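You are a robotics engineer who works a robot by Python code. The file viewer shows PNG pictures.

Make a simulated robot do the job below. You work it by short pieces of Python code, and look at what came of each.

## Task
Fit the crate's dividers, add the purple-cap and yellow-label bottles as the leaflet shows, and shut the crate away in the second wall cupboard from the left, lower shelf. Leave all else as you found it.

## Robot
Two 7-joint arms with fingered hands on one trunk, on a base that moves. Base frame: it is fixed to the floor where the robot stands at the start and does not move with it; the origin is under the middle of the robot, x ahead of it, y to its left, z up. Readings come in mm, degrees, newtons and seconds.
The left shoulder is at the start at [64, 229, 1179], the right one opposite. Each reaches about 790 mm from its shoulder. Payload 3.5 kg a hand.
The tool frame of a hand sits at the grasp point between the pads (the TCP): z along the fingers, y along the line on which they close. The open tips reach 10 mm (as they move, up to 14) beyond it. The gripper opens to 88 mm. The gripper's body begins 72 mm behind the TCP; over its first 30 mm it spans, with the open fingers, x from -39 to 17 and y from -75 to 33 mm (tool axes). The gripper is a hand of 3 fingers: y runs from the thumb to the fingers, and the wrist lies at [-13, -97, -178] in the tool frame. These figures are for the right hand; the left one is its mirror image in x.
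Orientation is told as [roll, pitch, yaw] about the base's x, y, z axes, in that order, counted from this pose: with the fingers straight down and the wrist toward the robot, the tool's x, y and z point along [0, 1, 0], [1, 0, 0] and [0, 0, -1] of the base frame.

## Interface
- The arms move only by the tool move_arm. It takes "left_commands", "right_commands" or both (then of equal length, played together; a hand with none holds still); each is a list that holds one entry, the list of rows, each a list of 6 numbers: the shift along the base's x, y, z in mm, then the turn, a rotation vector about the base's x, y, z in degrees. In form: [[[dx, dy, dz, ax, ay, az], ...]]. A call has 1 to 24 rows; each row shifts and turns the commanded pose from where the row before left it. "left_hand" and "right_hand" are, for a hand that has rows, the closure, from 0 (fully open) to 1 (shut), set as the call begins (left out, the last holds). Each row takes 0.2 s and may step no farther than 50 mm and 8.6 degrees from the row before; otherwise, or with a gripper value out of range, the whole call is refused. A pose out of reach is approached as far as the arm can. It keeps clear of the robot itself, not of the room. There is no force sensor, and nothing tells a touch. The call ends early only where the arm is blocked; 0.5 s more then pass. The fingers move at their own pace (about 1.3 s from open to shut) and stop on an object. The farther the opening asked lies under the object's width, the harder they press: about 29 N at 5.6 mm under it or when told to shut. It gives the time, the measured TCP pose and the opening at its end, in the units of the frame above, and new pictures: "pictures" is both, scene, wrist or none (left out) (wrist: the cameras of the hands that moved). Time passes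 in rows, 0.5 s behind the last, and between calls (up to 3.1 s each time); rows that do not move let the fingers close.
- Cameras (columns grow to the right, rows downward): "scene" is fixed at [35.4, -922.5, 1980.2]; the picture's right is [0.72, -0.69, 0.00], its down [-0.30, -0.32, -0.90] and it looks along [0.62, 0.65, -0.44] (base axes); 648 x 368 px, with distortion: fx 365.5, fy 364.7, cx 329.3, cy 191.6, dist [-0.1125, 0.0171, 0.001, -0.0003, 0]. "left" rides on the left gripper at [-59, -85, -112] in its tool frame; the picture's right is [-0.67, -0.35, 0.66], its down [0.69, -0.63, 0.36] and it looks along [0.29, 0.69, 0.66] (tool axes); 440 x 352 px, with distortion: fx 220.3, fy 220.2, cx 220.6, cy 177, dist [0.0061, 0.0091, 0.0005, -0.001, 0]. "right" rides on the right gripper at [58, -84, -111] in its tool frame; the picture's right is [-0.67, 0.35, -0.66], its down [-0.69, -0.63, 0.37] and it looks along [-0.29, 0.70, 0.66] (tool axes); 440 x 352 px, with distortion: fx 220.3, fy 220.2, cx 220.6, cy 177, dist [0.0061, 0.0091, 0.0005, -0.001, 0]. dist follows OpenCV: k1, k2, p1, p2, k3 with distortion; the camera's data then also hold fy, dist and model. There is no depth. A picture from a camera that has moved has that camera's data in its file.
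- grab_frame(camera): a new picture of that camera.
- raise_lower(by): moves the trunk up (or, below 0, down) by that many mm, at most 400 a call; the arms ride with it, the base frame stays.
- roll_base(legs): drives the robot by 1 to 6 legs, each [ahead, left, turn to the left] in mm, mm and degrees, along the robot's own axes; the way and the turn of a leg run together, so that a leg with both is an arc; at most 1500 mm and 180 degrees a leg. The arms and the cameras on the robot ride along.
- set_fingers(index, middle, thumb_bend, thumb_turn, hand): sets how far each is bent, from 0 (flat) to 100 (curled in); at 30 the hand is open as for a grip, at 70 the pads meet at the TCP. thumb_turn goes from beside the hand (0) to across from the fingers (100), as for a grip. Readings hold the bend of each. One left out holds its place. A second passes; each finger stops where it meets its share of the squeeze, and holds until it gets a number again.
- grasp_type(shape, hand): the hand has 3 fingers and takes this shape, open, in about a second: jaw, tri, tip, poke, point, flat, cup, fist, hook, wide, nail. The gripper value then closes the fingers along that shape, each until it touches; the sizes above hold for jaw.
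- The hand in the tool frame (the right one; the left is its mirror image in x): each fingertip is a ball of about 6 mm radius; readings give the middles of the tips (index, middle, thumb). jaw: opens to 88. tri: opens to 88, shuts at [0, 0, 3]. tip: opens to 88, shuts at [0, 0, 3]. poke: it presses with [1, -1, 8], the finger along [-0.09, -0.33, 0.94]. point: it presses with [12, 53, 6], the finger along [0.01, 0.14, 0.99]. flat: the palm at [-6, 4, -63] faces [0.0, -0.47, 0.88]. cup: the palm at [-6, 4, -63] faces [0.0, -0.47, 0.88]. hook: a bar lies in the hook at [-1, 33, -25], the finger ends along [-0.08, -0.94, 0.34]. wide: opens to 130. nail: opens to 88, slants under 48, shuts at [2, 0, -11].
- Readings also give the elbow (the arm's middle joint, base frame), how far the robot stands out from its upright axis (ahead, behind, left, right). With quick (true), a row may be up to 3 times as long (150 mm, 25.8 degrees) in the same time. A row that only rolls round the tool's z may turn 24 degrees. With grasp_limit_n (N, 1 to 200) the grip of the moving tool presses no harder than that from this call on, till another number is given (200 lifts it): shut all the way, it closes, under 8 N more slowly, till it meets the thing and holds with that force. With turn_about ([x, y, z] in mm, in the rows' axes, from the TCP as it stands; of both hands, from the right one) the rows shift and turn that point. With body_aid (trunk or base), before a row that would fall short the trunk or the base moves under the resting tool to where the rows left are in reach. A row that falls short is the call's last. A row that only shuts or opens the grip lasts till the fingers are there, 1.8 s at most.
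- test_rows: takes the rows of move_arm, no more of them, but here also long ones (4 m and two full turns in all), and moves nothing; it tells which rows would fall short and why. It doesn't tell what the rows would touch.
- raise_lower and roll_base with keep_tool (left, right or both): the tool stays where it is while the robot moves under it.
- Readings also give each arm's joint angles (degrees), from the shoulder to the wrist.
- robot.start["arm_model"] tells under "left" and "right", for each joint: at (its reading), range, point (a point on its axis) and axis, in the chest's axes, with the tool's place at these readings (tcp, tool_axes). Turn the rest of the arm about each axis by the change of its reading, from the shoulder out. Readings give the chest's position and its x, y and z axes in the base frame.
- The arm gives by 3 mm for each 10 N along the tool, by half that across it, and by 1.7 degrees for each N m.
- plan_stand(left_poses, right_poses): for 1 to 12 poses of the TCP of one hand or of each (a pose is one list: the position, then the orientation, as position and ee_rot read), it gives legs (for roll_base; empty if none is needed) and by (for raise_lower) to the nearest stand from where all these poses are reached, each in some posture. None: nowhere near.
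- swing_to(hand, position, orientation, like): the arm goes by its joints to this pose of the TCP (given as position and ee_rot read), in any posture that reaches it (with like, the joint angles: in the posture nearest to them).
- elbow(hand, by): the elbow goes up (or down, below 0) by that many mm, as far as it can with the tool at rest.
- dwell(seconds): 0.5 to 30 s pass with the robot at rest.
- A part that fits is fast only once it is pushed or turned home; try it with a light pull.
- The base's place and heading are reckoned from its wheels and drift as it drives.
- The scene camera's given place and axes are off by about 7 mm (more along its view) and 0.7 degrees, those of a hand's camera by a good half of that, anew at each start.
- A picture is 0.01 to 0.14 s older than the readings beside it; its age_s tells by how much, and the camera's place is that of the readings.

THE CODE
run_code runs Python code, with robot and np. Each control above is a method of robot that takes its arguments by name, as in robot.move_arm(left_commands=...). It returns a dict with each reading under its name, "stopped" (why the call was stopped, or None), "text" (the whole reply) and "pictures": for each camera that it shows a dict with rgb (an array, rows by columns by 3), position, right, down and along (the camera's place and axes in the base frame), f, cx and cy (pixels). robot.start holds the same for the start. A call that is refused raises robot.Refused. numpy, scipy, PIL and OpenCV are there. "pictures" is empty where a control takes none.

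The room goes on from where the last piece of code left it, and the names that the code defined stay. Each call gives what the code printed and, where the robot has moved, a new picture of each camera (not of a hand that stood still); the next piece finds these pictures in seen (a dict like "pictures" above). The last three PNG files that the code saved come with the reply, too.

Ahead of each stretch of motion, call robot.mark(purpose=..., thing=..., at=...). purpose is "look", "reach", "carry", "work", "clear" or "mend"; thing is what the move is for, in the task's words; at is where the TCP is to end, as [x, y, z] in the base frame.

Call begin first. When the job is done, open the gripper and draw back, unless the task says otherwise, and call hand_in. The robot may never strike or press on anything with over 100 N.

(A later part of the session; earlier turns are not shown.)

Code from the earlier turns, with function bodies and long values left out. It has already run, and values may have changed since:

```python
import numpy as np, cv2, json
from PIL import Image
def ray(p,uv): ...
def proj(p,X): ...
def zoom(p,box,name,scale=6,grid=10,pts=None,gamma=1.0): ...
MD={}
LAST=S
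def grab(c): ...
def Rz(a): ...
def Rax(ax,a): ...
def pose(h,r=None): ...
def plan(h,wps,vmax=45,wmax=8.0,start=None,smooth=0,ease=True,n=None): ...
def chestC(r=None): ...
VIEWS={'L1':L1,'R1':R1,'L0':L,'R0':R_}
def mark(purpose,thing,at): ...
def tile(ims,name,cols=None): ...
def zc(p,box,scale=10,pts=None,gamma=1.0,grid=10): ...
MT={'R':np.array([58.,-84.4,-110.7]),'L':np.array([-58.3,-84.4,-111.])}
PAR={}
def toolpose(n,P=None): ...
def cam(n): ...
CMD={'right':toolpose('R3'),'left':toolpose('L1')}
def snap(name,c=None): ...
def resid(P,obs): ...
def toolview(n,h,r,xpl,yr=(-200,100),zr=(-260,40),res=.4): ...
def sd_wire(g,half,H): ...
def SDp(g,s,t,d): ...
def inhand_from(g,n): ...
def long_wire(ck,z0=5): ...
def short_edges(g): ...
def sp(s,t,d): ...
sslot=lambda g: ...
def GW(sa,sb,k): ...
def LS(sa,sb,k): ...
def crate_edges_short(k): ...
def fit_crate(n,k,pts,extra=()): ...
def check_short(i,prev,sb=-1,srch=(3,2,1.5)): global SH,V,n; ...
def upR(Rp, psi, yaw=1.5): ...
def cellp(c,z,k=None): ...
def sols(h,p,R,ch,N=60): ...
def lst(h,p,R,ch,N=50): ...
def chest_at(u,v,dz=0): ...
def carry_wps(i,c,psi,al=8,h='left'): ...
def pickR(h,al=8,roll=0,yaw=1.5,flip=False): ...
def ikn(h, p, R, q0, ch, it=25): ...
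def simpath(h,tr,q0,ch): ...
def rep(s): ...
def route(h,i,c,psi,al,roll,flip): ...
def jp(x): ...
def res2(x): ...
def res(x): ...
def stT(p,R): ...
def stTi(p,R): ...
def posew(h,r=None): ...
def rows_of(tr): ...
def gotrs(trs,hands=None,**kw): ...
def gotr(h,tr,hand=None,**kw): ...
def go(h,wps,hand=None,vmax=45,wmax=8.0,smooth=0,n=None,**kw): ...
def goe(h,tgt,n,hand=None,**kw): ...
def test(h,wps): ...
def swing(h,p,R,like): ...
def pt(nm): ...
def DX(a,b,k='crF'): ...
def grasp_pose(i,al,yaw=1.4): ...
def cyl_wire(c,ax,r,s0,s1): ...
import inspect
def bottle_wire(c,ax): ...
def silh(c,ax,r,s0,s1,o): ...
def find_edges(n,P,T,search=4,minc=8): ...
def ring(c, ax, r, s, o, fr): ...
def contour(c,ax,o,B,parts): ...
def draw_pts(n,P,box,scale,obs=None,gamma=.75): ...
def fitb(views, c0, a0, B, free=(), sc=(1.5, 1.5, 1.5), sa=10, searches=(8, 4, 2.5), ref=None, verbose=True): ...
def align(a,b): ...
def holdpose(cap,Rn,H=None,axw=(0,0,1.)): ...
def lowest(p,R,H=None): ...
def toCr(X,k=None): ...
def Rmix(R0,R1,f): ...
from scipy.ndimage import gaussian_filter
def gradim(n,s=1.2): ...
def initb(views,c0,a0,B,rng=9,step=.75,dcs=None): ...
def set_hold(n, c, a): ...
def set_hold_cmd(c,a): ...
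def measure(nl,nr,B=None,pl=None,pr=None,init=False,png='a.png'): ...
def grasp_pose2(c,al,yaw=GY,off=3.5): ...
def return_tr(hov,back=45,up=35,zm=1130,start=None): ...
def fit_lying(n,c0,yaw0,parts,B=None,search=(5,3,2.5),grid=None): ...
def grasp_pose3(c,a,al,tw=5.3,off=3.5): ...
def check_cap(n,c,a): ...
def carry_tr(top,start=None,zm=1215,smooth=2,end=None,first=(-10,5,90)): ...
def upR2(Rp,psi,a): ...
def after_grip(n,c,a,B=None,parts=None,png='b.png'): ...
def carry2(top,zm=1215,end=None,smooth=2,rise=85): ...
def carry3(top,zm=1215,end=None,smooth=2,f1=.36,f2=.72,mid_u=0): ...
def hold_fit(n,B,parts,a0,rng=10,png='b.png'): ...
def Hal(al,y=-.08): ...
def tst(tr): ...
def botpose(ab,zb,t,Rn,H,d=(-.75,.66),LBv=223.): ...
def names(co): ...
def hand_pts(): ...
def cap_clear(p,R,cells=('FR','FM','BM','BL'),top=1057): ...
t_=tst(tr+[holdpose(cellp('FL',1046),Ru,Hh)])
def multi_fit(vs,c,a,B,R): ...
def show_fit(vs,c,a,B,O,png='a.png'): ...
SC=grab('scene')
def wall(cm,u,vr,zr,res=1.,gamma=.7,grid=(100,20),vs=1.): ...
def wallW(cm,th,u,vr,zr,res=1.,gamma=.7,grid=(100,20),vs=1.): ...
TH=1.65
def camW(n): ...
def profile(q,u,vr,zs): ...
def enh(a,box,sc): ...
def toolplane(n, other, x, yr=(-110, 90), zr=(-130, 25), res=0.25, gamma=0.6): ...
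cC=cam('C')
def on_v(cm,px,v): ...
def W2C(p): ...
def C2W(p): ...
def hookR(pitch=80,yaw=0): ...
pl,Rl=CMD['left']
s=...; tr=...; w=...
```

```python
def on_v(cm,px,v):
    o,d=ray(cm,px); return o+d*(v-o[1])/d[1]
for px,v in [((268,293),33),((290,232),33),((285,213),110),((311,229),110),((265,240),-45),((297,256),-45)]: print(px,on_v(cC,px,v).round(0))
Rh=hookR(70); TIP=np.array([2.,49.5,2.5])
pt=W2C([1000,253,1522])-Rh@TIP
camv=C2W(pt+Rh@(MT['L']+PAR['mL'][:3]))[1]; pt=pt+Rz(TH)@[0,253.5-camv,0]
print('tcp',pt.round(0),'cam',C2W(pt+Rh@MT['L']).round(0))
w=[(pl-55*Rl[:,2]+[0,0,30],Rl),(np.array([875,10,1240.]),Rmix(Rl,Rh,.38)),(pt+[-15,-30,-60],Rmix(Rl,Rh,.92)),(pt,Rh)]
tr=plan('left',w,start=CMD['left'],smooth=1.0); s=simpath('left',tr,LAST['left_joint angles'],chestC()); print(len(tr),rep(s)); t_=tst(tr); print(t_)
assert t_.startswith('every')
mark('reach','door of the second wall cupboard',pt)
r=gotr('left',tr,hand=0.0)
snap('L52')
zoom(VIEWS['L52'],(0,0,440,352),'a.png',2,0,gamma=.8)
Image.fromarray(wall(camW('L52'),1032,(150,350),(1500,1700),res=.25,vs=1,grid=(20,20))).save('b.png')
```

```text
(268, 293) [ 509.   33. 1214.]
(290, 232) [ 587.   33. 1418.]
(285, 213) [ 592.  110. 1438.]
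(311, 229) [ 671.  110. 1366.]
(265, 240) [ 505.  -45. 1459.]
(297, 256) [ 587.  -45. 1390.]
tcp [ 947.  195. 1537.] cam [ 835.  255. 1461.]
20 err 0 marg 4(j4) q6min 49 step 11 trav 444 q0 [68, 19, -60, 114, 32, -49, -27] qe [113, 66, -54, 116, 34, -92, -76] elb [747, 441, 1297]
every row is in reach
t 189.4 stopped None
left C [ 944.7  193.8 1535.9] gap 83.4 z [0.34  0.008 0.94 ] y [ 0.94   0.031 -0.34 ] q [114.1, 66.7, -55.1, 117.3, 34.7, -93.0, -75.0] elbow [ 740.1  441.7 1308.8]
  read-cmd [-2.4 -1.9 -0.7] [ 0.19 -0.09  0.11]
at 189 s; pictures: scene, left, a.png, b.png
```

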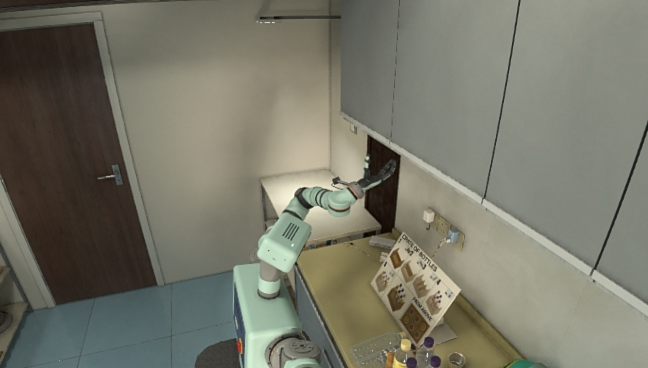

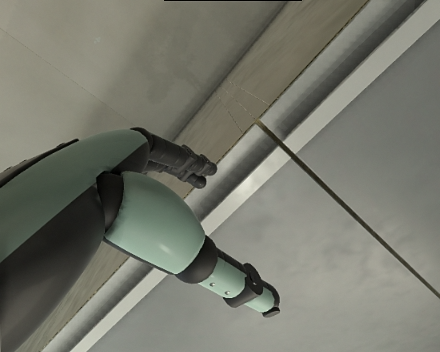

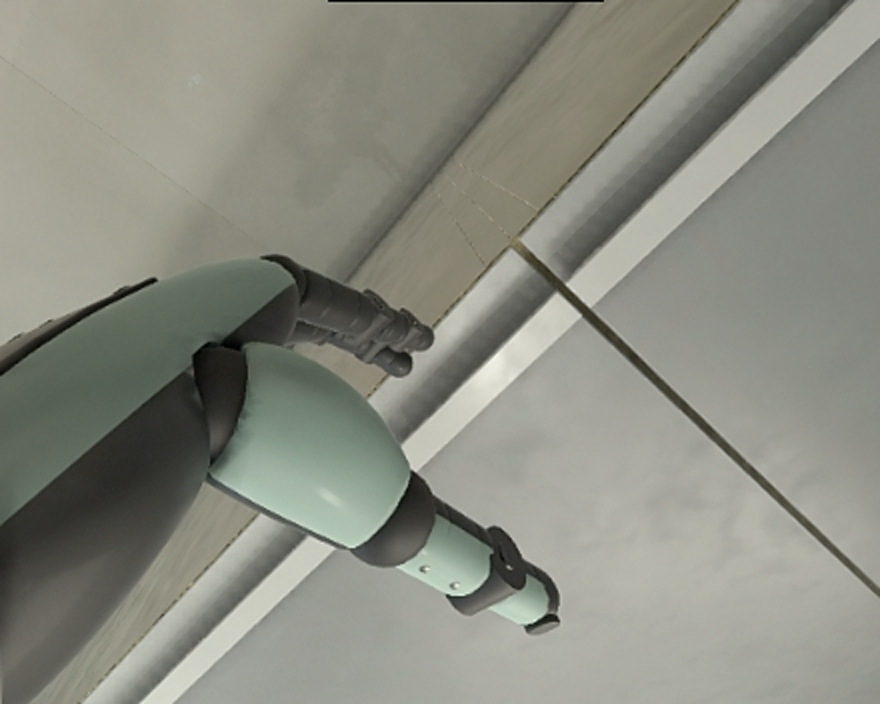

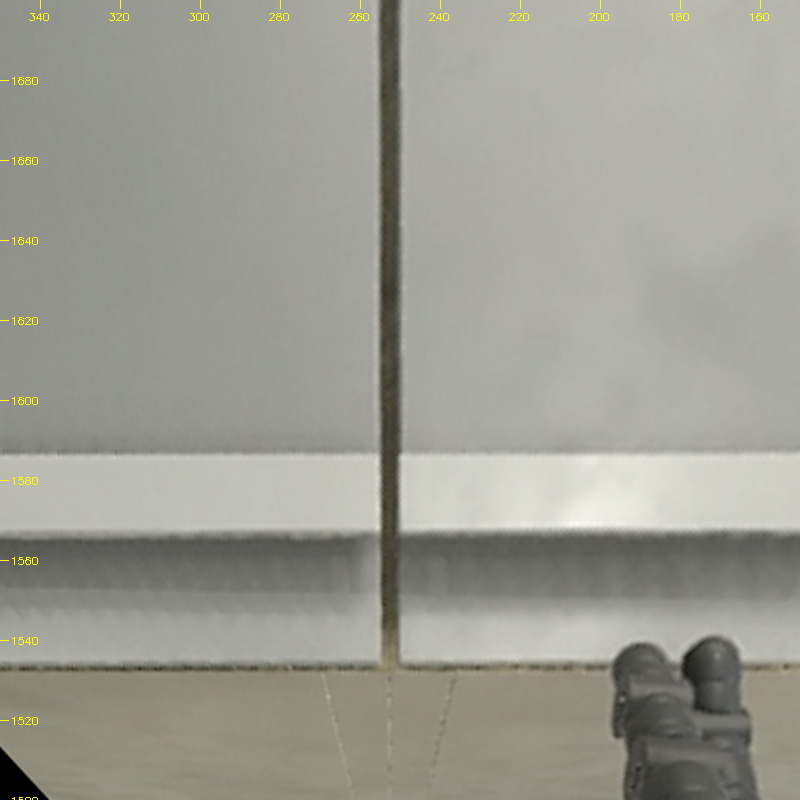

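```python
q=camW('L52'); print(q['position'].round(1))
zs=np.arange(1500,1620,.1)
for vr in [(200,240),(265,320)]:
    f=profile(q,1030,vr,zs); d=gaussian_filter(f,4,order=1)*10
    print([(round(float(zs[i]),1),round(float(d[i]),1)) for i in range(2,len(d)-2) if abs(d[i])>=abs(d[max(0,i-12):i+13]).max() and abs(d[i])>2])
def X2(r1,r2):
    A_=np.array([[r1[1]-r1[2] if 0 else (r1[2]-r1[1])/(1030-r1[0]),-1],[(r2[2]-r2[1])/(1030-r2[0]),-1]]); b=np.array([A_[0,0]*1030-r1[2],A_[1,0]*1030-r2[2]]); return np.linalg.solve(A_,b)
Image.fromarray(wall(q,1030,(200,300),(1515,1600),res=.1,vs=1,grid=(20,5))).save('a.png')
def arc_pose(side,r,phi,pitch,lag=0,z=1565,ut=1023.):
    hv=-217. if side=='R' else 251.; sg=1 if side=='R' else -1; hu=1025.
    d=Rz(sg*phi)@np.array([ut-hu,sg*r,0]); tip=W2C([hu+d[0],hv+d[1],z]); R=hookR(pitch,sg*max(0,phi-lag)); return tip-R@TIP,R
for side in 'RL':
  for pitch in (60,75,90):
    for r_x in (180,234,300):
        tr=[CMD['left']]+plan('left',[arc_pose(side,r_x,0,pitch)],start=CMD['left'])[1:]; n0=len(tr); phs=np.arange(5,106,5)
        tr+=[arc_pose(side,r_x,ph,pitch,15) for ph in phs]
        q_=np.array(LAST['left_joint angles']); ch_=chestC(); last=0
        for k,(p,R) in enumerate(tr):
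            q_,e,pts=ikn('left',p,R,q_,ch_)
            if e>2: break
            if k>=n0: last=phs[k-n0]; ql=q_.copy(); el=pts[3]
        print(side,pitch,r_x,'to',last,ql.round(0),el.round(0))
```

```text
[ 838.8  252.7 1462.3]
[(1533.8, 47.6), (1546.0, -11.6), (1549.7, -11.1), (1553.4, -2.9), (1559.4, -3.9), (1566.5, 54.8), (1585.2, -33.0), (1590.5, 2.5)]
[(1531.5, -33.0), (1533.2, 38.7), (1546.0, -8.8), (1551.2, -9.8), (1554.8, -2.7), (1559.1, -3.9), (1566.2, 37.3), (1585.3, -36.7), (1590.6, 2.8)]
R 60 180 to 40 [ 153.   -5.  -60.   34.   46. -122.  -77.] [ 670.   62. 1356.]
R 60 234 to 50 [ 158.   -9.  -59.   29.   54. -139.  -73.] [ 640.   43. 1355.]
R 60 300 to 45 [ 170.   17.  -87.   71.  114. -159.  -35.] [ 615.  149. 1447.]
R 75 180 to 50 [ 155.  -19.  -68.   11.   29. -109.  -83.] [ 639.   12. 1307.]
R 75 234 to 55 [ 149.  -10.  -57.   38.   31. -139.  -78.] [ 675.   46. 1331.]
R 75 300 to 65 [ 158.  -21.  -44.   24.   19. -144.  -85.] [ 619.    9. 1316.]
R 90 180 to 55 [ 145.  -15.  -68.   26.   10. -115.  -82.] [ 685.   33. 1299.]
R 90 234 to 65 [ 150.  -19.  -66.   22.   13. -124.  -88.] [ 655.   15. 1297.]
R 90 300 to 70 [ 149.  -17.  -57.   38.   11. -140.  -94.] [ 662.   24. 1308.]
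L 60 180 to 105 [  90.   53.   25.   77.  152.  -92. -157.] [ 781.  443. 1207.]
L 60 234 to 105 [  87.   57.   29.   85.  153.  -90. -151.] [ 766.  464. 1201.]
L 60 300 to 105 [  92.   54.   40.   91.  149. -100. -132.] [ 774.  450. 1217.]
L 75 180 to 105 [ 70.  88. -10.  91.   9.  52. -71.] [ 647.  546. 1214.]
L 75 234 to 105 [ 36. 107.  12.  96.  33.  61. -87.] [ 556.  556. 1252.]
L 75 300 to 105 [  74.   56.   39.  105.  142.  -64. -147.] [ 753.  481. 1146.]
L 90 180 to 105 [ 69.  47.  22. 103. -56.  37. -21.] [ 774.  449. 1103.]
L 90 234 to 105 [ 59.  61.  24. 111. -32.  26. -27.] [ 717.  508. 1109.]
L 90 300 to 105 [ 37.  79.  37. 117.  23.  22. -64.] [ 615.  562. 1131.]
at 189 s; pictures: a.png
```

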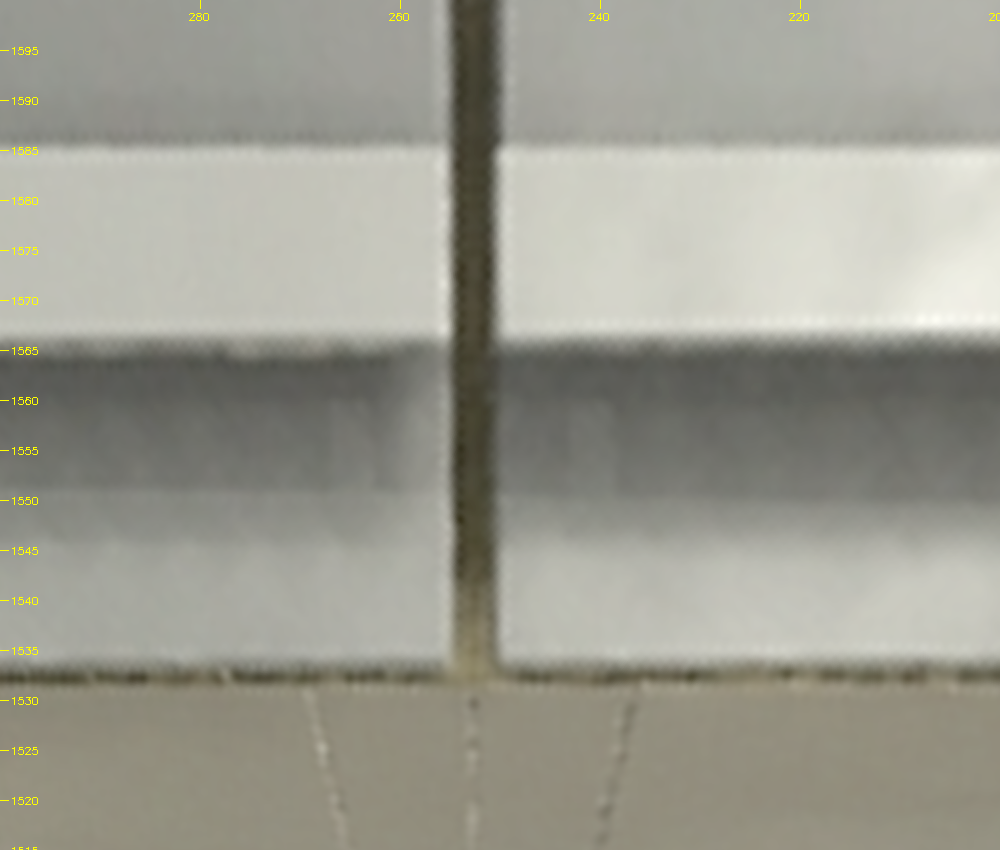

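```python
def tip_pose(w,pitch=76,yaw=0):
    R=hookR(pitch,yaw); return W2C(w)-R@TIP,R
def tipsW(n=None,h='left'):
    p,R=toolpose(n) if n else pose(h); return [C2W(p+R@np.array(t)).round(1) for t in LAST[h+'_fingertips']]
tg=tip_pose([1021.5,55,1541])
tr=plan('left',[tip_pose([1014,90,1524],75),tg],start=CMD['left'],vmax=32,smooth=1)
t_=tst(tr+[tip_pose([1023,55,1563])]); print(t_); assert t_.startswith('every')
mark('reach','door of the second wall cupboard',tip_pose([1023,55,1563])[0])
r=gotr('left',tr)
snap('L53'); print(tipsW('L53'))
q=camW('L53'); print(q['position'].round(1)); f=profile(q,1030,(90,180),zs); d=gaussian_filter(f,4,order=1)*10
print([(round(float(zs[i]),1),round(float(d[i]),1)) for i in range(2,len(d)-2) if abs(d[i])>=abs(d[max(0,i-12):i+13]).max() and abs(d[i])>5])
o=q['position']; print('expect',[round(o[2]+(z-o[2])*(1030-o[0])/(u-o[0]),1) for u,z in [(1031.2,1534),(1010.5,1555.7),(1010.5,1572.7)]])
Image.fromarray(wall(q,1022,(0,160),(1490,1610),res=.15,vs=1,grid=(20,10))).save('a.png')
```

```text
every row is in reach
t 191.1 stopped None
left C [ 971.    54.6 1550.6] gap 83.4 z [0.244 0.007 0.97 ] y [ 0.969  0.029 -0.244] q [121.8, 40.1, -62.5, 95.4, 21.7, -96.9, -71.9] elbow [ 800.2  315.3 1317.8]
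  read-cmd [-0.5 -1.9  0. ] [-0.    0.1  -0.03]
[array([1021.5,   59.7, 1539.3]), array([1022.1,   46.2, 1540.4]), array([ 924.1,   55.4, 1562.9])]
[ 869.5  112.  1466.3]
[(1530.5, -34.6), (1532.9, 44.6), (1545.8, -8.6), (1552.7, -11.0), (1566.5, 53.9), (1585.9, -35.0)]
expect [np.float64(1533.5), np.float64(1568.1), np.float64(1587.4)]
at 191 s; pictures: scene, left, a.png
```

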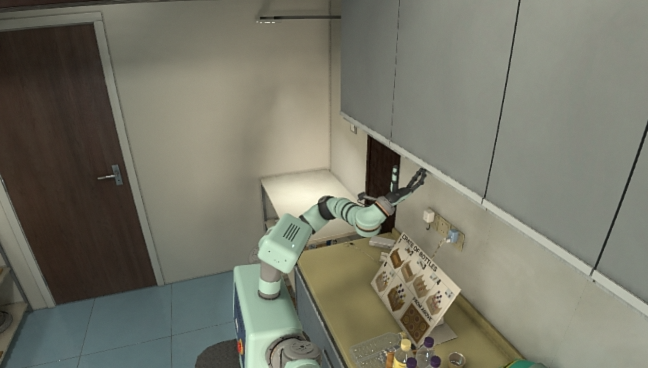

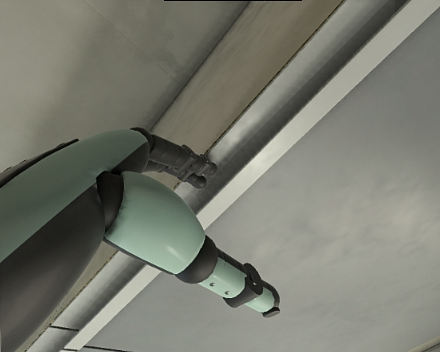

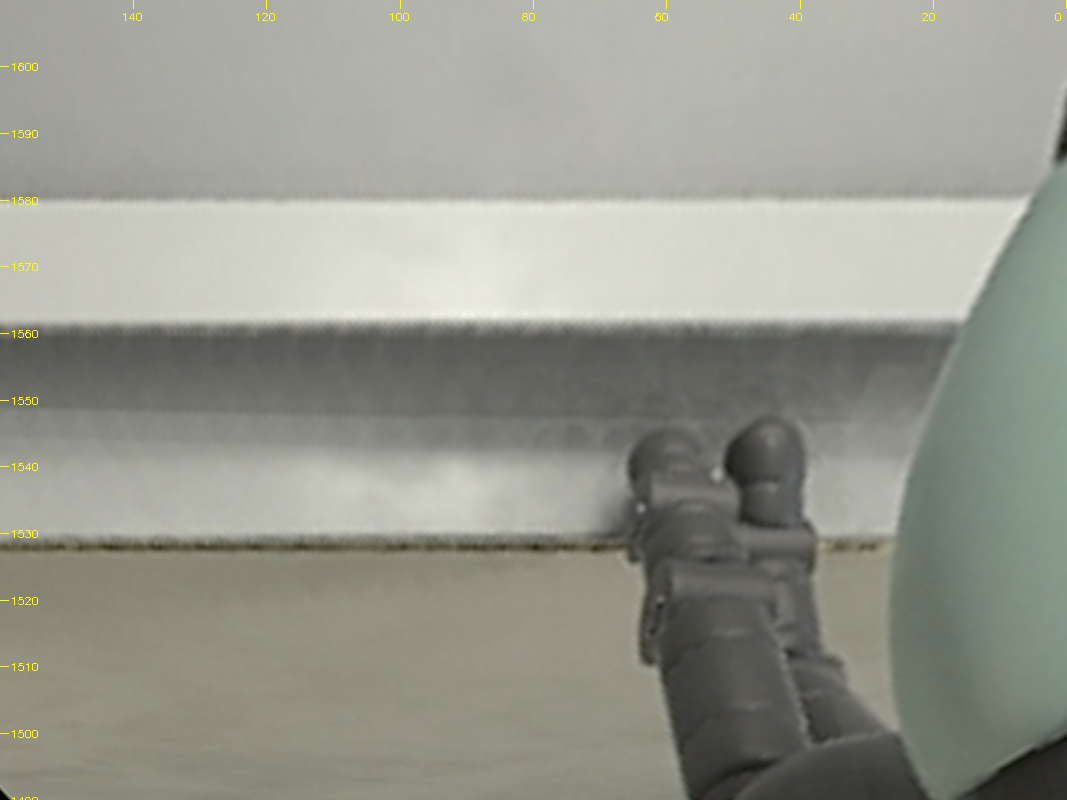

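```python
r=goe('left',tip_pose([1023,55,1563]),3)
snap('L54'); print(tipsW('L54'),r['left_bend'])
i1=wall(camW('L54'),1022,(0,160),(1490,1610),res=.2,vs=1,grid=(20,10))
tp=tipsW('L54'); assert abs(tp[0][2]-1562)<3 and abs(tp[0][0]-1023)<3
mark('work','door of the second wall cupboard',tip_pose([995,55,1563])[0])
r=goe('left',tip_pose([995,55,1563]),4)
snap('L55'); print(tipsW('L55'),r['left_bend'])
i2=wall(camW('L55'),1000,(-250,300),(1490,1700),res=.5,vs=1,grid=(50,20))
tile([i1,i2],'a.png',1)
zoom(grab('scene'),(320,60,540,260),'b.png',5,20,gamma=.9)
```

```text
t 192.8 stopped None
left C [ 974.1   54.2 1571.9] gap 88.2 z [0.245 0.005 0.969] y [ 0.969  0.027 -0.245] q [124.3, 40.0, -62.2, 91.7, 22.5, -93.4, -74.2] elbow [ 794.2  307.4 1331.1]
  read-cmd [ 1.  -2.3 -0.7] [ 0.09  0.2  -0.15]
[array([1024.4,   59.1, 1560.9]), array([1024.6,   45.3, 1563.7]), array([ 927. ,   55. , 1584.6])] [30.0, 30.0, 30.0, 97.0]
t 193.9 stopped None
left C [ 946.3   53.8 1573.3] gap 86.1 z [0.245 0.005 0.969] y [ 0.969  0.027 -0.245] q [124.1, 40.3, -59.5, 96.7, 25.7, -99.2, -74.8] elbow [ 789.2  313.6 1332.8]
  read-cmd [ 1.2 -1.8  0.7] [ 0.09  0.2  -0.15]
[array([ 995.2,   59.4, 1562.9]), array([ 996.5,   46.2, 1562.9]), array([ 898.7,   55. , 1585.3])] [31.0, 30.0, 30.0, 97.0]
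at 194 s; pictures: scene, left, a.png, b.png
```

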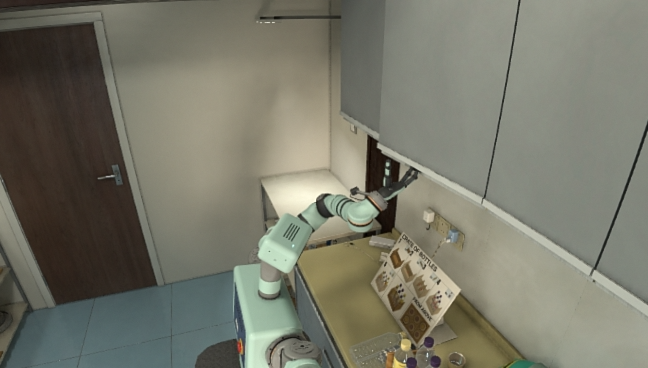

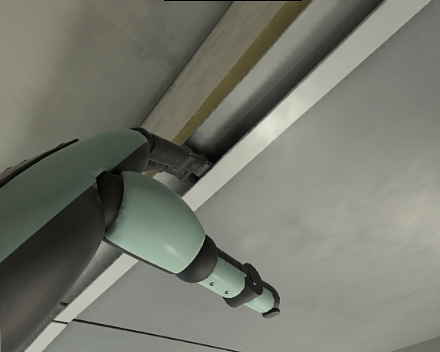

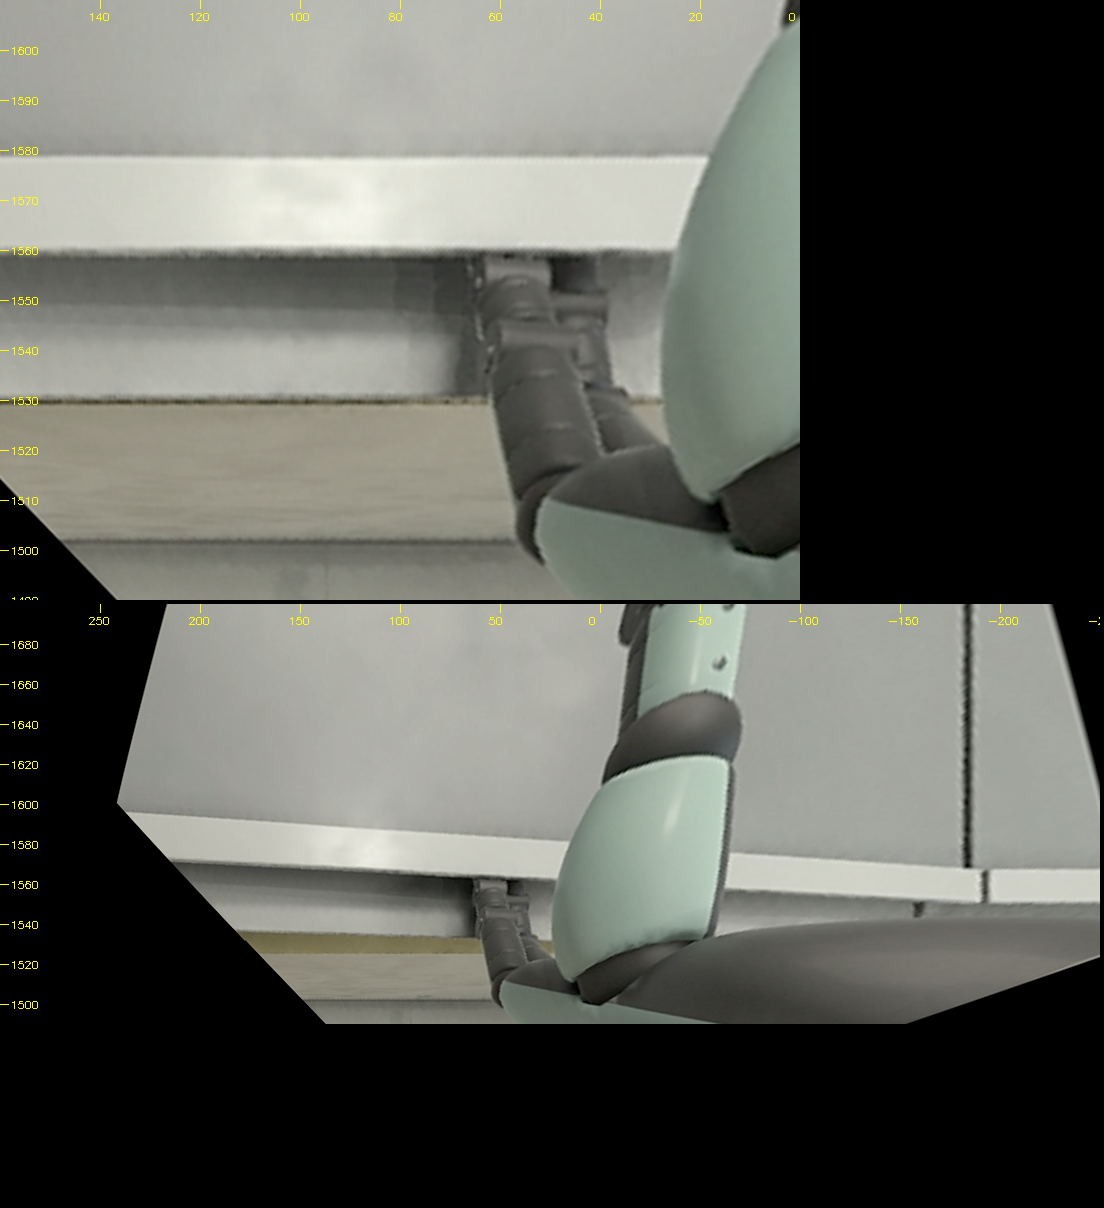

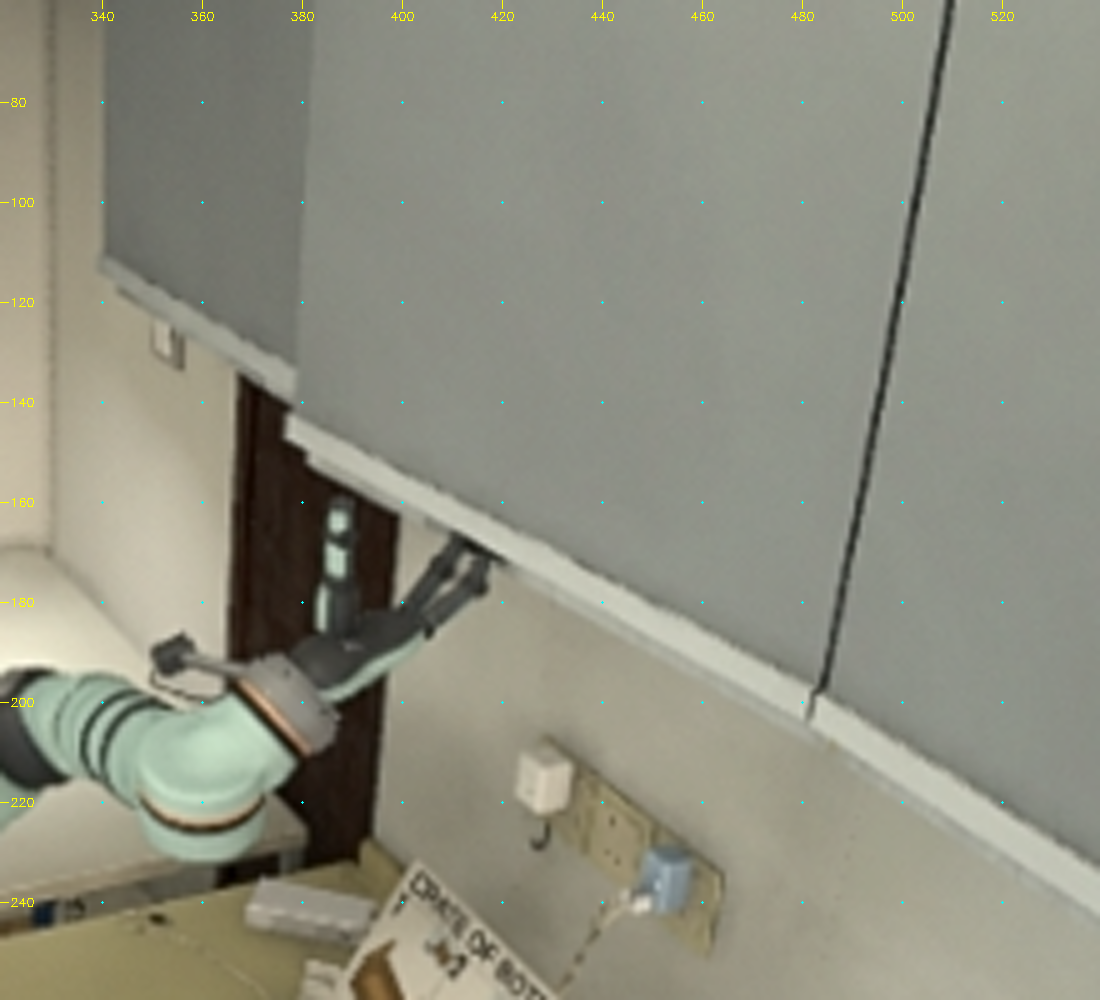

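```python
HG=np.array([1022.,-215.])
def door_pt(r,phi,off,z):
    # r along the door from the hinge, off along the inner normal from the channel's middle
    a=np.radians(phi); return np.array([HG[0]-r*np.sin(a)+off*np.cos(a),HG[1]+r*np.cos(a)+off*np.sin(a),z])
def door_clear(p,R,phi,pts):
    X=np.array([C2W(p+R@x[:3]) for x in pts]); a=np.radians(phi); d=X[:,:2]-HG; rr=-d[:,0]*np.sin(a)+d[:,1]*np.cos(a); oo=d[:,0]*np.cos(a)+d[:,1]*np.sin(a)
    dr=np.maximum(np.maximum(-rr,rr-470),0); do=np.maximum(np.maximum(-12-oo,oo-13),0); dz=np.maximum(1534-X[:,2],0)
    dd=np.sqrt(dr**2+do**2+dz**2)-pts[:,3]; i=dd.argmin(); return round(dd[i]),i
HB=np.array([(0,-50,1,7),(0,-42,-25,10),(0,-30,-58,20),(0,-55,-120,40),(13,-97,-178,45),(-59,-88,-114,18),(0,15,-80,22),(2,43,-31,14),(2,49.5,2.5,6)],float)
s1=[tip_pose(door_pt(270+(ph-6)*.35,ph,0,1563),76+(ph-6)*.08,ph-min(14,6+(ph-6)*.3)) for ph in (8,11,15,20,25,30,35,40,44,47,49,50)]
s=simpath('left',[CMD['left']]+s1,LAST['left_joint angles'],chestC()); print(rep(s)); print(tst([CMD['left']]+s1))
PH1=50
for pit,yw,rp in [(45,-70,210),(55,-60,210),(60,-75,200),(40,-85,190),(50,-80,230)]:
    w=[tip_pose(door_pt(285,PH1,0,1525),79,34),tip_pose(door_pt(270,PH1,50,1480),(79+pit)/2,-5),tip_pose(door_pt(rp+20,PH1,65,1500),pit,yw*.8),tip_pose(door_pt(rp,PH1,45,1555),pit,yw)]
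    t2=plan('left',w,start=s1[-1],smooth=1)
    t3=[tip_pose(door_pt(rp,ph,19,1555),pit,yw) for ph in (55,65,75,85,95,103)]
    s=simpath('left',[CMD['left']]+s1+t2+t3,LAST['left_joint angles'],chestC()); print(pit,yw,rp,len(t2),rep(s)); print('   ',[door_clear(p,R,PH1,HB) for p,R in t2])
    print('   ',tst([CMD['left']]+s1[2::3]+t2[1::2]+t3))
```

```text
err 0 marg 13(j6) q6min 99 step 8 trav 178 q0 [124, 40, -60, 96, 25, -99, -74] qe [134, 0, -47, 75, 19, -150, -87] elb [751, 103, 1313]
left hand would fall short: row 9, 10, 11, 12 (row 9: the arm would meet the robot's body; short by 8.0 mm and 2.0 degrees; the last pose is in reach with the trunk moved by 100.0 mm; with body_aid the robot looks for a place from
45 -70 210 17 err 0 marg 13(j6) q6min 75 step 10 trav 672 q0 [124, 40, -60, 96, 25, -99, -74] qe [126, -6, -4, 73, 59, -75, -134] elb [766, 101, 1283]
    [(-11, np.int64(7)), (-6, np.int64(8)), (8, np.int64(8)), (16, np.int64(8)), (27, np.int64(8)), (15, np.int64(0)), (0, np.int64(0)), (0, np.int64(0)), (-5, np.int64(0)), (8, np.int64(0)), (20, np.int64(1)), (31, np.int64(1)), (44, np.int64(1)), (55, np.int64(2)), (47, np.int64(8)), (31, np.int64(8)), (26, np.int64(8))]
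    left hand would fall short: row 3, 4, 5, 6, 7, 8, 9, 10, 11, 12, 13, 14, 15, 16, 17, 18 (row 3: the arm would meet the robot's body; short by 7.0 mm and 1.0 degrees; another posture of the arm reaches the last pose; with body_aid 
55 -60 210 16 err 0 marg 13(j6) q6min 70 step 9 trav 653 q0 [124, 40, -60, 96, 25, -99, -74] qe [125, -2, -19, 80, 40, -70, -114] elb [775, 112, 1280]
    [(-11, np.int64(7)), (-6, np.int64(8)), (7, np.int64(8)), (16, np.int64(8)), (26, np.int64(8)), (18, np.int64(0)), (7, np.int64(0)), (8, np.int64(0)), (2, np.int64(0)), (7, np.int64(0)), (20, np.int64(0)), (33, np.int64(0)), (45, np.int64(1)), (50, np.int64(8)), (32, np.int64(8)), (26, np.int64(8))]
    left hand would fall short: row 3, 4, 5, 6, 7, 8, 9, 10, 11, 12, 13, 14, 15, 16, 17, 18 (row 3: the arm would meet the robot's body; short by 7.0 mm and 1.0 degrees; another posture of the arm reaches the last pose; with body_aid 
60 -75 200 17 err 0 marg 13(j6) q6min 44 step 12 trav 741 q0 [124, 40, -60, 96, 25, -99, -74] qe [118, 5, -24, 81, 46, -44, -124] elb [802, 153, 1266]
    [(-11, np.int64(7)), (-6, np.int64(8)), (8, np.int64(8)), (17, np.int64(8)), (29, np.int64(8)), (16, np.int64(0)), (10, np.int64(0)), (11, np.int64(0)), (7, np.int64(0)), (14, np.int64(0)), (26, np.int64(0)), (40, np.int64(0)), (55, np.int64(0)), (56, np.int64(8)), (46, np.int64(8)), (31, np.int64(8)), (26, np.int64(8))]
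    left hand would fall short: row 3, 4, 5, 6, 7, 8, 9, 10, 11, 12, 13, 14, 15, 16, 17, 18 (row 3: the arm would meet the robot's body; short by 7.0 mm and 1.0 degrees; another posture of the arm reaches the last pose; with body_aid 
40 -85 190 19 err 0 marg 13(j6) q6min 76 step 13 trav 724 q0 [124, 40, -60, 96, 25, -99, -74] qe [128, -6, 8, 58, 80, -76, -159] elb [763, 105, 1293]
    [(-11, np.int64(7)), (-6, np.int64(8)), (8, np.int64(8)), (16, np.int64(8)), (27, np.int64(8)), (15, np.int64(0)), (-3, np.int64(0)), (-3, np.int64(0)), (-6, np.int64(0)), (6, np.int64(0)), (17, np.int64(1)), (27, np.int64(1)), (40, np.int64(1)), (52, np.int64(2)), (55, np.int64(8)), (55, np.int64(8)), (42, np.int64(8)), (30, np.int64(8)), (26, np.int64(8))]
    left hand would fall short: row 3, 4, 5, 6, 7, 8, 9, 10, 11, 12, 13, 14, 15, 16, 17, 18, 19 (row 3: the arm would meet the robot's body; short by 7.0 mm and 1.0 degrees; another posture of the arm reaches the last pose; with body_
50 -80 230 18 err 0 marg 13(j6) q6min 64 step 11 trav 729 q0 [124, 40, -60, 96, 25, -99, -74] qe [121, -6, -5, 76, 63, -64, -141] elb [778, 106, 1262]
    [(-11, np.int64(7)), (-6, np.int64(8)), (8, np.int64(8)), (17, np.int64(8)), (28, np.int64(8)), (14, np.int64(0)), (3, np.int64(0)), (4, np.int64(0)), (-1, np.int64(0)), (9, np.int64(0)), (22, np.int64(0)), (35, np.int64(0)), (47, np.int64(1)), (56, np.int64(8)), (56, np.int64(8)), (44, np.int64(8)), (31, np.int64(8)), (26, np.int64(8))]
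    left hand would fall short: row 3, 4, 5, 6, 7, 8, 9, 10, 11, 12, 13, 14, 15, 16, 17, 18, 19 (row 3: the arm would meet the robot's body; short by 7.0 mm and 1.0 degrees; another posture of the arm reaches the last pose; with body_
at 194 s; pictures: scene
```

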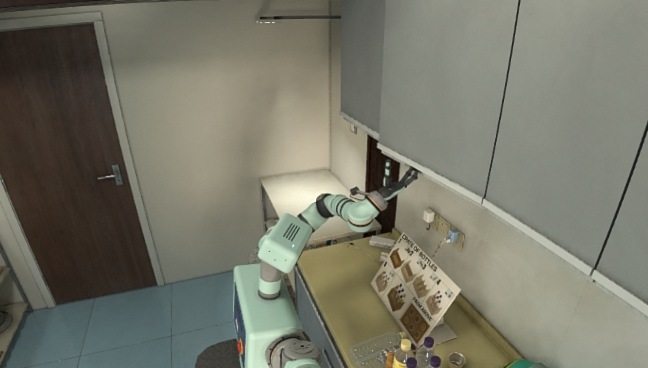

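```python
PH1=37
s1=[tip_pose(door_pt(270+(ph-6)*.5,ph,0,1563),76+(ph-6)*.15,ph-min(14,6+(ph-6)*.35)) for ph in (8,11,15,20,25,30,34,36,37)]
print(tst([CMD['left']]+s1))
def carc_clear(p,R,pts):
    X=np.array([C2W(p+R@x[:3]) for x in pts]); du=np.maximum(np.where(X[:,1]>245,1010,1034)-X[:,0],0); dz=np.maximum(1534-X[:,2],0); return round((np.hypot(du,dz)-pts[:,3]).min())
for pit,yw,rp in [(60,-60,200),(65,-70,190),(55,-70,190),(70,-60,190),(60,-80,180)]:
    w=[tip_pose(door_pt(285,PH1,0,1500),81,22),tip_pose(door_pt(275,PH1,45,1475),(80+pit)/2,-15),tip_pose(door_pt(250,PH1,55,1495),pit,-55),tip_pose(door_pt(240,PH1,36,1552),pit,-65)]
    t2=plan('left',w,start=s1[-1],smooth=1)
    t3=[tip_pose(door_pt(240+(rp-240)*min(1,(ph-37)/55),ph,19,1554),pit,-65+(yw+65)*(ph-37)/66) for ph in (40,50,62,75,87,96,103)]
    s=simpath('left',[CMD['left']]+s1+t2+t3,LAST['left_joint angles'],chestC()); print(pit,yw,rp,len(t2),rep(s)); print('   ',[door_clear(p,R,PH1,HB)[0] for p,R in t2],min(carc_clear(p,R,HB) for p,R in t2))
    print('   ',tst([CMD['left']]+s1[2::3]+t2[1::2]+t3))
```

```text
every row is in reach
60 -60 200 15 err 0 marg 15(j6) q6min 34 step 14 trav 676 q0 [124, 40, -60, 96, 25, -99, -74] qe [130, 14, -42, 83, 36, -57, -91] elb [778, 172, 1330]
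    [-11, -6, 23, 33, 39, 34, 23, 18, 12, 5, 11, 25, 37, 24, 15] 118
    left hand would fall short: row 7, 8, 9, 10, 11, 12, 13, 14, 15, 16, 17 (row 7: the arm would meet the robot's body; short by 5.0 mm and 3.0 degrees; another posture of the arm reaches the last pose; with body_aid the robot looks 
65 -70 190 15 err 0 marg 15(j6) q6min 27 step 15 trav 608 q0 [124, 40, -60, 96, 25, -99, -74] qe [124, 16, -42, 83, 25, -39, -90] elb [797, 189, 1306]
    [-11, -6, 22, 33, 39, 36, 26, 22, 17, 11, 14, 25, 37, 24, 15] 118
    every row is in reach
55 -70 190 16 err 0 marg 15(j6) q6min 46 step 12 trav 654 q0 [124, 40, -60, 96, 25, -99, -74] qe [126, 14, -35, 79, 52, -46, -113] elb [791, 181, 1313]
    [-11, -6, 20, 32, 37, 37, 24, 16, 11, 4, 3, 15, 27, 35, 23, 15] 118
    left hand would fall short: row 7, 8, 9, 10, 11, 12, 13, 14, 15, 16, 17, 18 (row 7: the arm would meet the robot's body; short by 16.0 mm and 9.0 degrees; another posture of the arm reaches the last pose; with body_aid the robot l
70 -60 190 15 err 0 marg 15(j6) q6min 26 step 15 trav 577 q0 [124, 40, -60, 96, 25, -99, -74] qe [129, 15, -49, 85, 16, -54, -73] elb [785, 177, 1323]
    [-11, -6, 22, 33, 39, 38, 29, 26, 21, 16, 18, 27, 38, 24, 15] 118
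    every row is in reach
60 -80 180 15 err 0 marg 15(j6) q6min 23 step 14 trav 647 q0 [124, 40, -60, 96, 25, -99, -74] qe [124, 19, -42, 77, 51, -23, -117] elb [800, 205, 1309]
    [-11, -6, 23, 33, 39, 34, 23, 18, 12, 5, 11, 25, 37, 24, 15] 118
    left hand would fall short: row 7, 8, 9, 10, 11, 12, 13, 14, 15, 16, 17 (row 7: the arm would meet the robot's body; short by 5.0 mm and 3.0 degrees; another posture of the arm reaches the last pose; with body_aid the robot looks
at 194 s; pictures: scene
```

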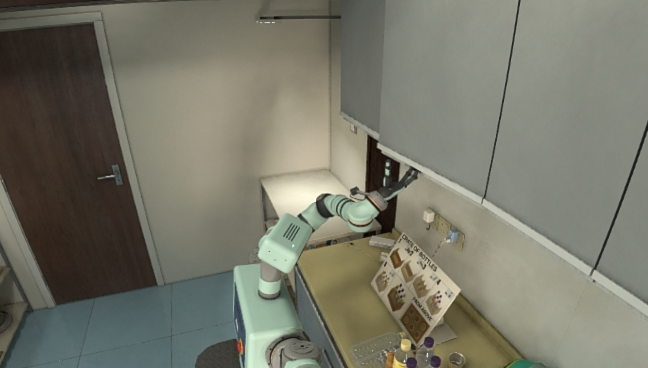

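```python
mark('work','door of the second wall cupboard',s1[-1][0])
r=gotr('left',[CMD['left']]+s1)
snap('L56'); print(tipsW('L56'),r['left_bend'])
def door_wire(phi):
    f=lambda r,o,z:W2C(door_pt(r,phi,o,z)); return [(f(0,-11,1556),f(466,-11,1556)),(f(0,-11,1574),f(466,-11,1574)),(f(466,-6,1574),f(466,-6,2100))]
def scene_now(n='Cn'):
    VIEWS[n]=grab('scene'); return VIEWS[n]
def over_scene(segs,box,name,scale=4):
    s=grab('scene'); im=zc(s,box,scale,None,.85,20).copy(); c=cam('C')
    for a,b in segs:
        X=a+(b-a)*np.linspace(0,1,40)[:,None]
        for u,v in proj(c,X):
            if abs(u)<3000 and abs(v)<3000: cv2.circle(im,(int((u-box[0]+.5)*scale),int((v-box[1]+.5)*scale)),1,(255,0,0),-1)
    Image.fromarray(im).save(name)
over_scene(door_wire(36),(240,20,540,300),'a.png')
```

```text
t 196.2 stopped None
left C [ 804.4  -12.5 1569.9] gap 84.7 z [0.152 0.064 0.986] y [ 0.897  0.411 -0.165] q [129.5, 17.3, -51.7, 94.3, 30.4, -145.0, -79.1] elbow [ 782.9  188.4 1330.1]
  read-cmd [-0.3 -2.6  1.3] [ 0.21  0.26 -0.18]
[array([ 841.7,   15. , 1566.2]), array([ 851.3,    2.8, 1564.1]), array([ 758.4,  -25.7, 1578.3])] [36.0, 32.0, 33.0, 97.0]
at 196 s; pictures: scene, left, a.png
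```

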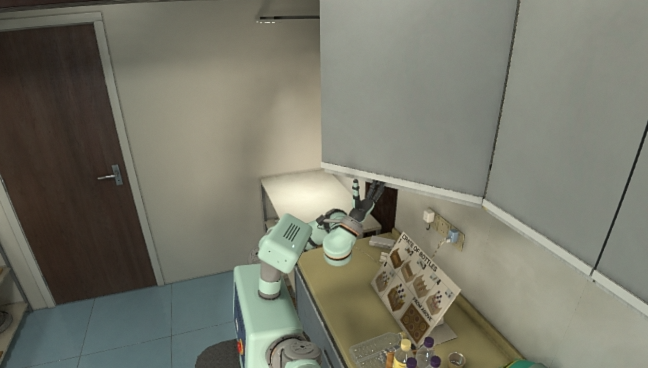

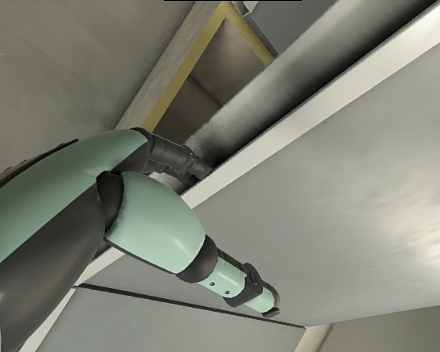

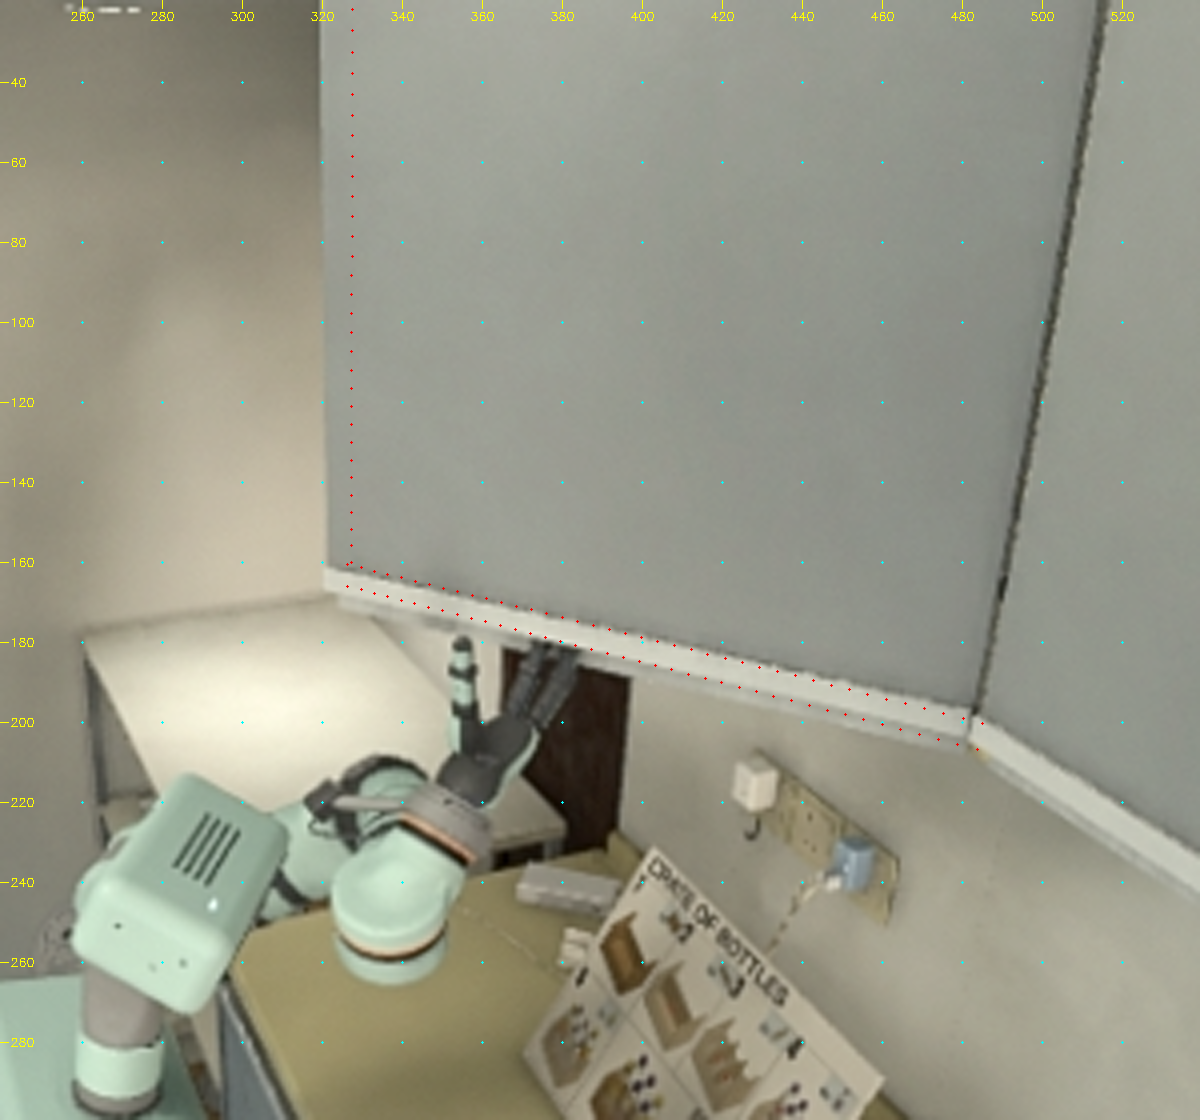

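```python
PH1=39
t2=plan('left',[tip_pose(door_pt(285,37.5,0,1530),81,23),tip_pose(door_pt(283,38,12,1490),80,14)],start=CMD['left'],vmax=28,smooth=.6)
r=gotr('left',t2)
print(r['left_bend'])
snap('L57')
over_scene(door_wire(39),(240,20,540,300),'a.png')
```

```text
t 197.5 stopped None
left C [ 809.9   -2.7 1496.2] gap 85.3 z [0.164 0.045 0.985] y [ 0.948  0.268 -0.17 ] q [117.8, 17.1, -52.4, 109.6, 28.1, -150.2, -72.7] elbow [ 814.8  202.3 1272.2]
  read-cmd [ 0.5 -2.7  0. ] [ 0.15 -0.17  0.06]
[32.0, 30.0, 33.0, 97.0]
at 197 s; pictures: scene, left, a.png
```

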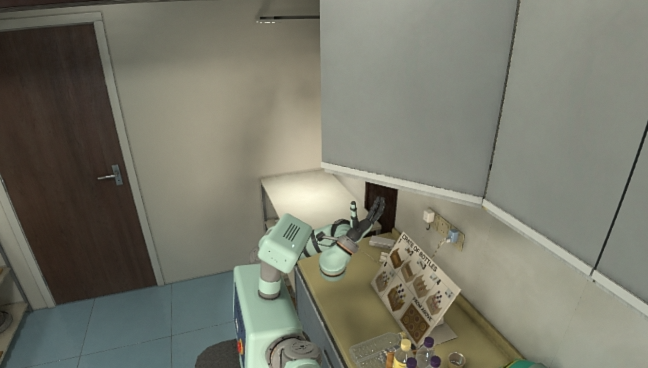

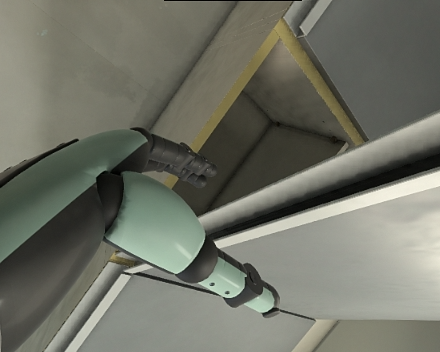

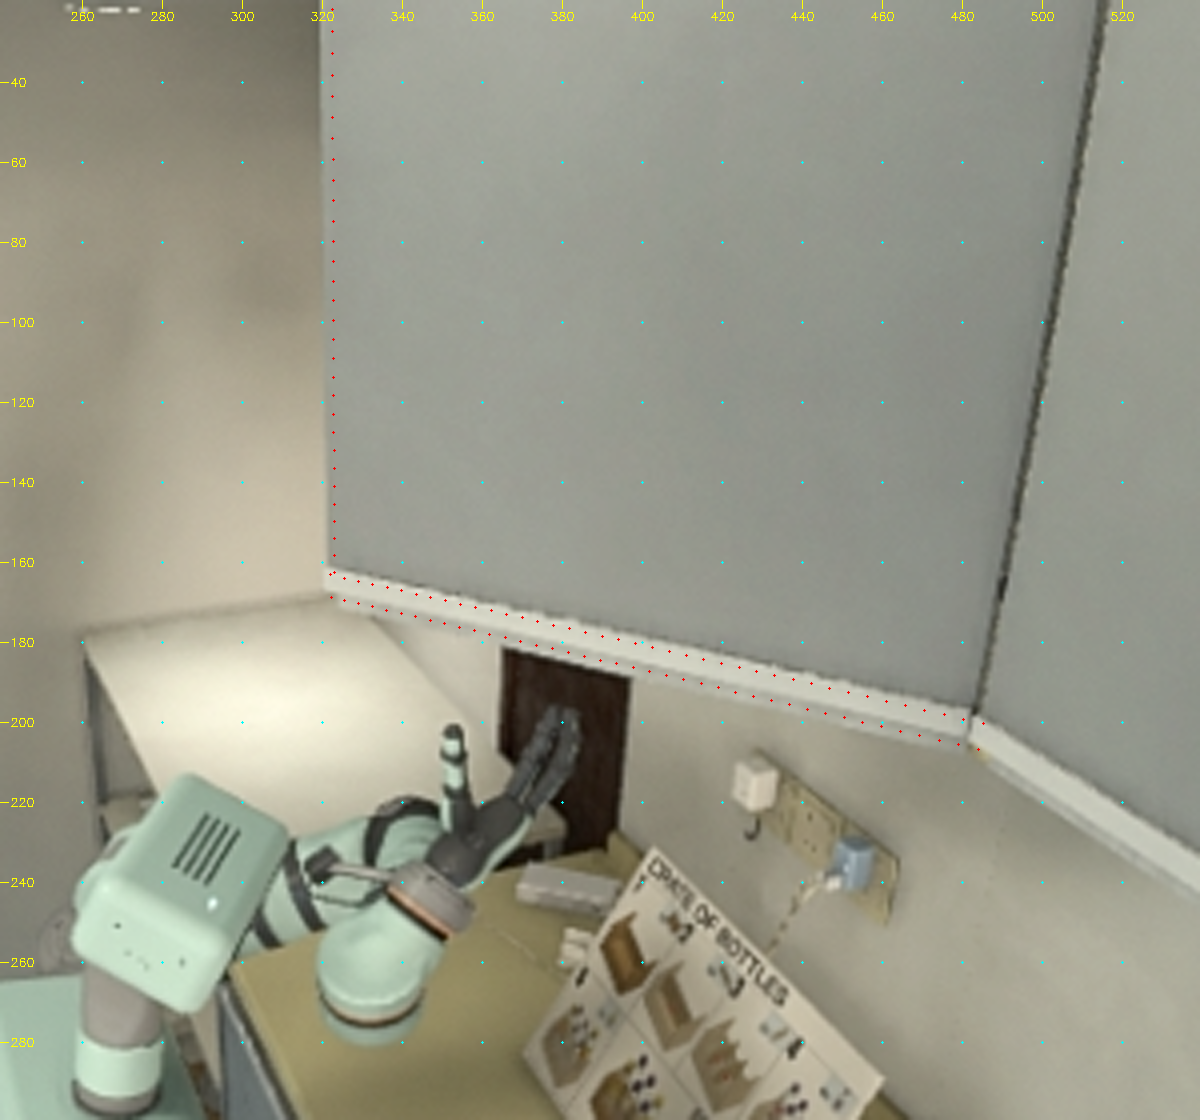

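```python
PH1=39.5; pit=72
w=[tip_pose(door_pt(272,PH1,45,1478),76,-18),tip_pose(door_pt(250,PH1,55,1495),pit,-55),tip_pose(door_pt(240,PH1,34,1552),pit,-64)]
t2=plan('left',w,start=CMD['left'],smooth=1)
rp=lambda ph:240-45*min(1,(ph-39)/55)
t3=[tip_pose(door_pt(rp(ph),ph,19,1554),pit,-64+4*(ph-39)/60) for ph in (40,45,51,58,65,72,78,83,86.5,88)]
print([door_clear(p,R,PH1,HB)[0] for p,R in t2]); t_=tst(t2+t3); print(len(t2+t3),t_); assert t_.startswith('every')
mark('work','door of the second wall cupboard',t3[-1][0])
r=gotr('left',t2+t3)
print(r['left_bend']); snap('L58'); print(tipsW('L58'))
over_scene(door_wire(88),(200,20,540,368),'a.png',3)
zoom(VIEWS['L58'],(0,0,440,352),'b.png',2,0,gamma=.7)
```

```text
[38, 40, 40, 31, 26, 25, 21, 19, 23, 33, 42, 22, 14]
23 every row is in reach
t 202.4 stopped None
left C [ 805.  -153.8 1565.4] gap 87.8 z [ 0.158 -0.263  0.952] y [ 0.486 -0.818 -0.307] q [129.3, 26.6, -53.6, 97.4, 17.0, -57.7, -62.7] elbow [ 782.7  234.7 1340.4]
  read-cmd [-1.2 -1.9 -1.6] [-0.13  0.03 -0.26]
[30.0, 30.0, 30.0, 97.0]
[array([ 827.3, -185.3, 1553.2]), array([ 816.6, -194. , 1553.7]), array([ 777.5, -105.5, 1582.1])]
at 203 s; pictures: scene, left, a.png, b.png
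```

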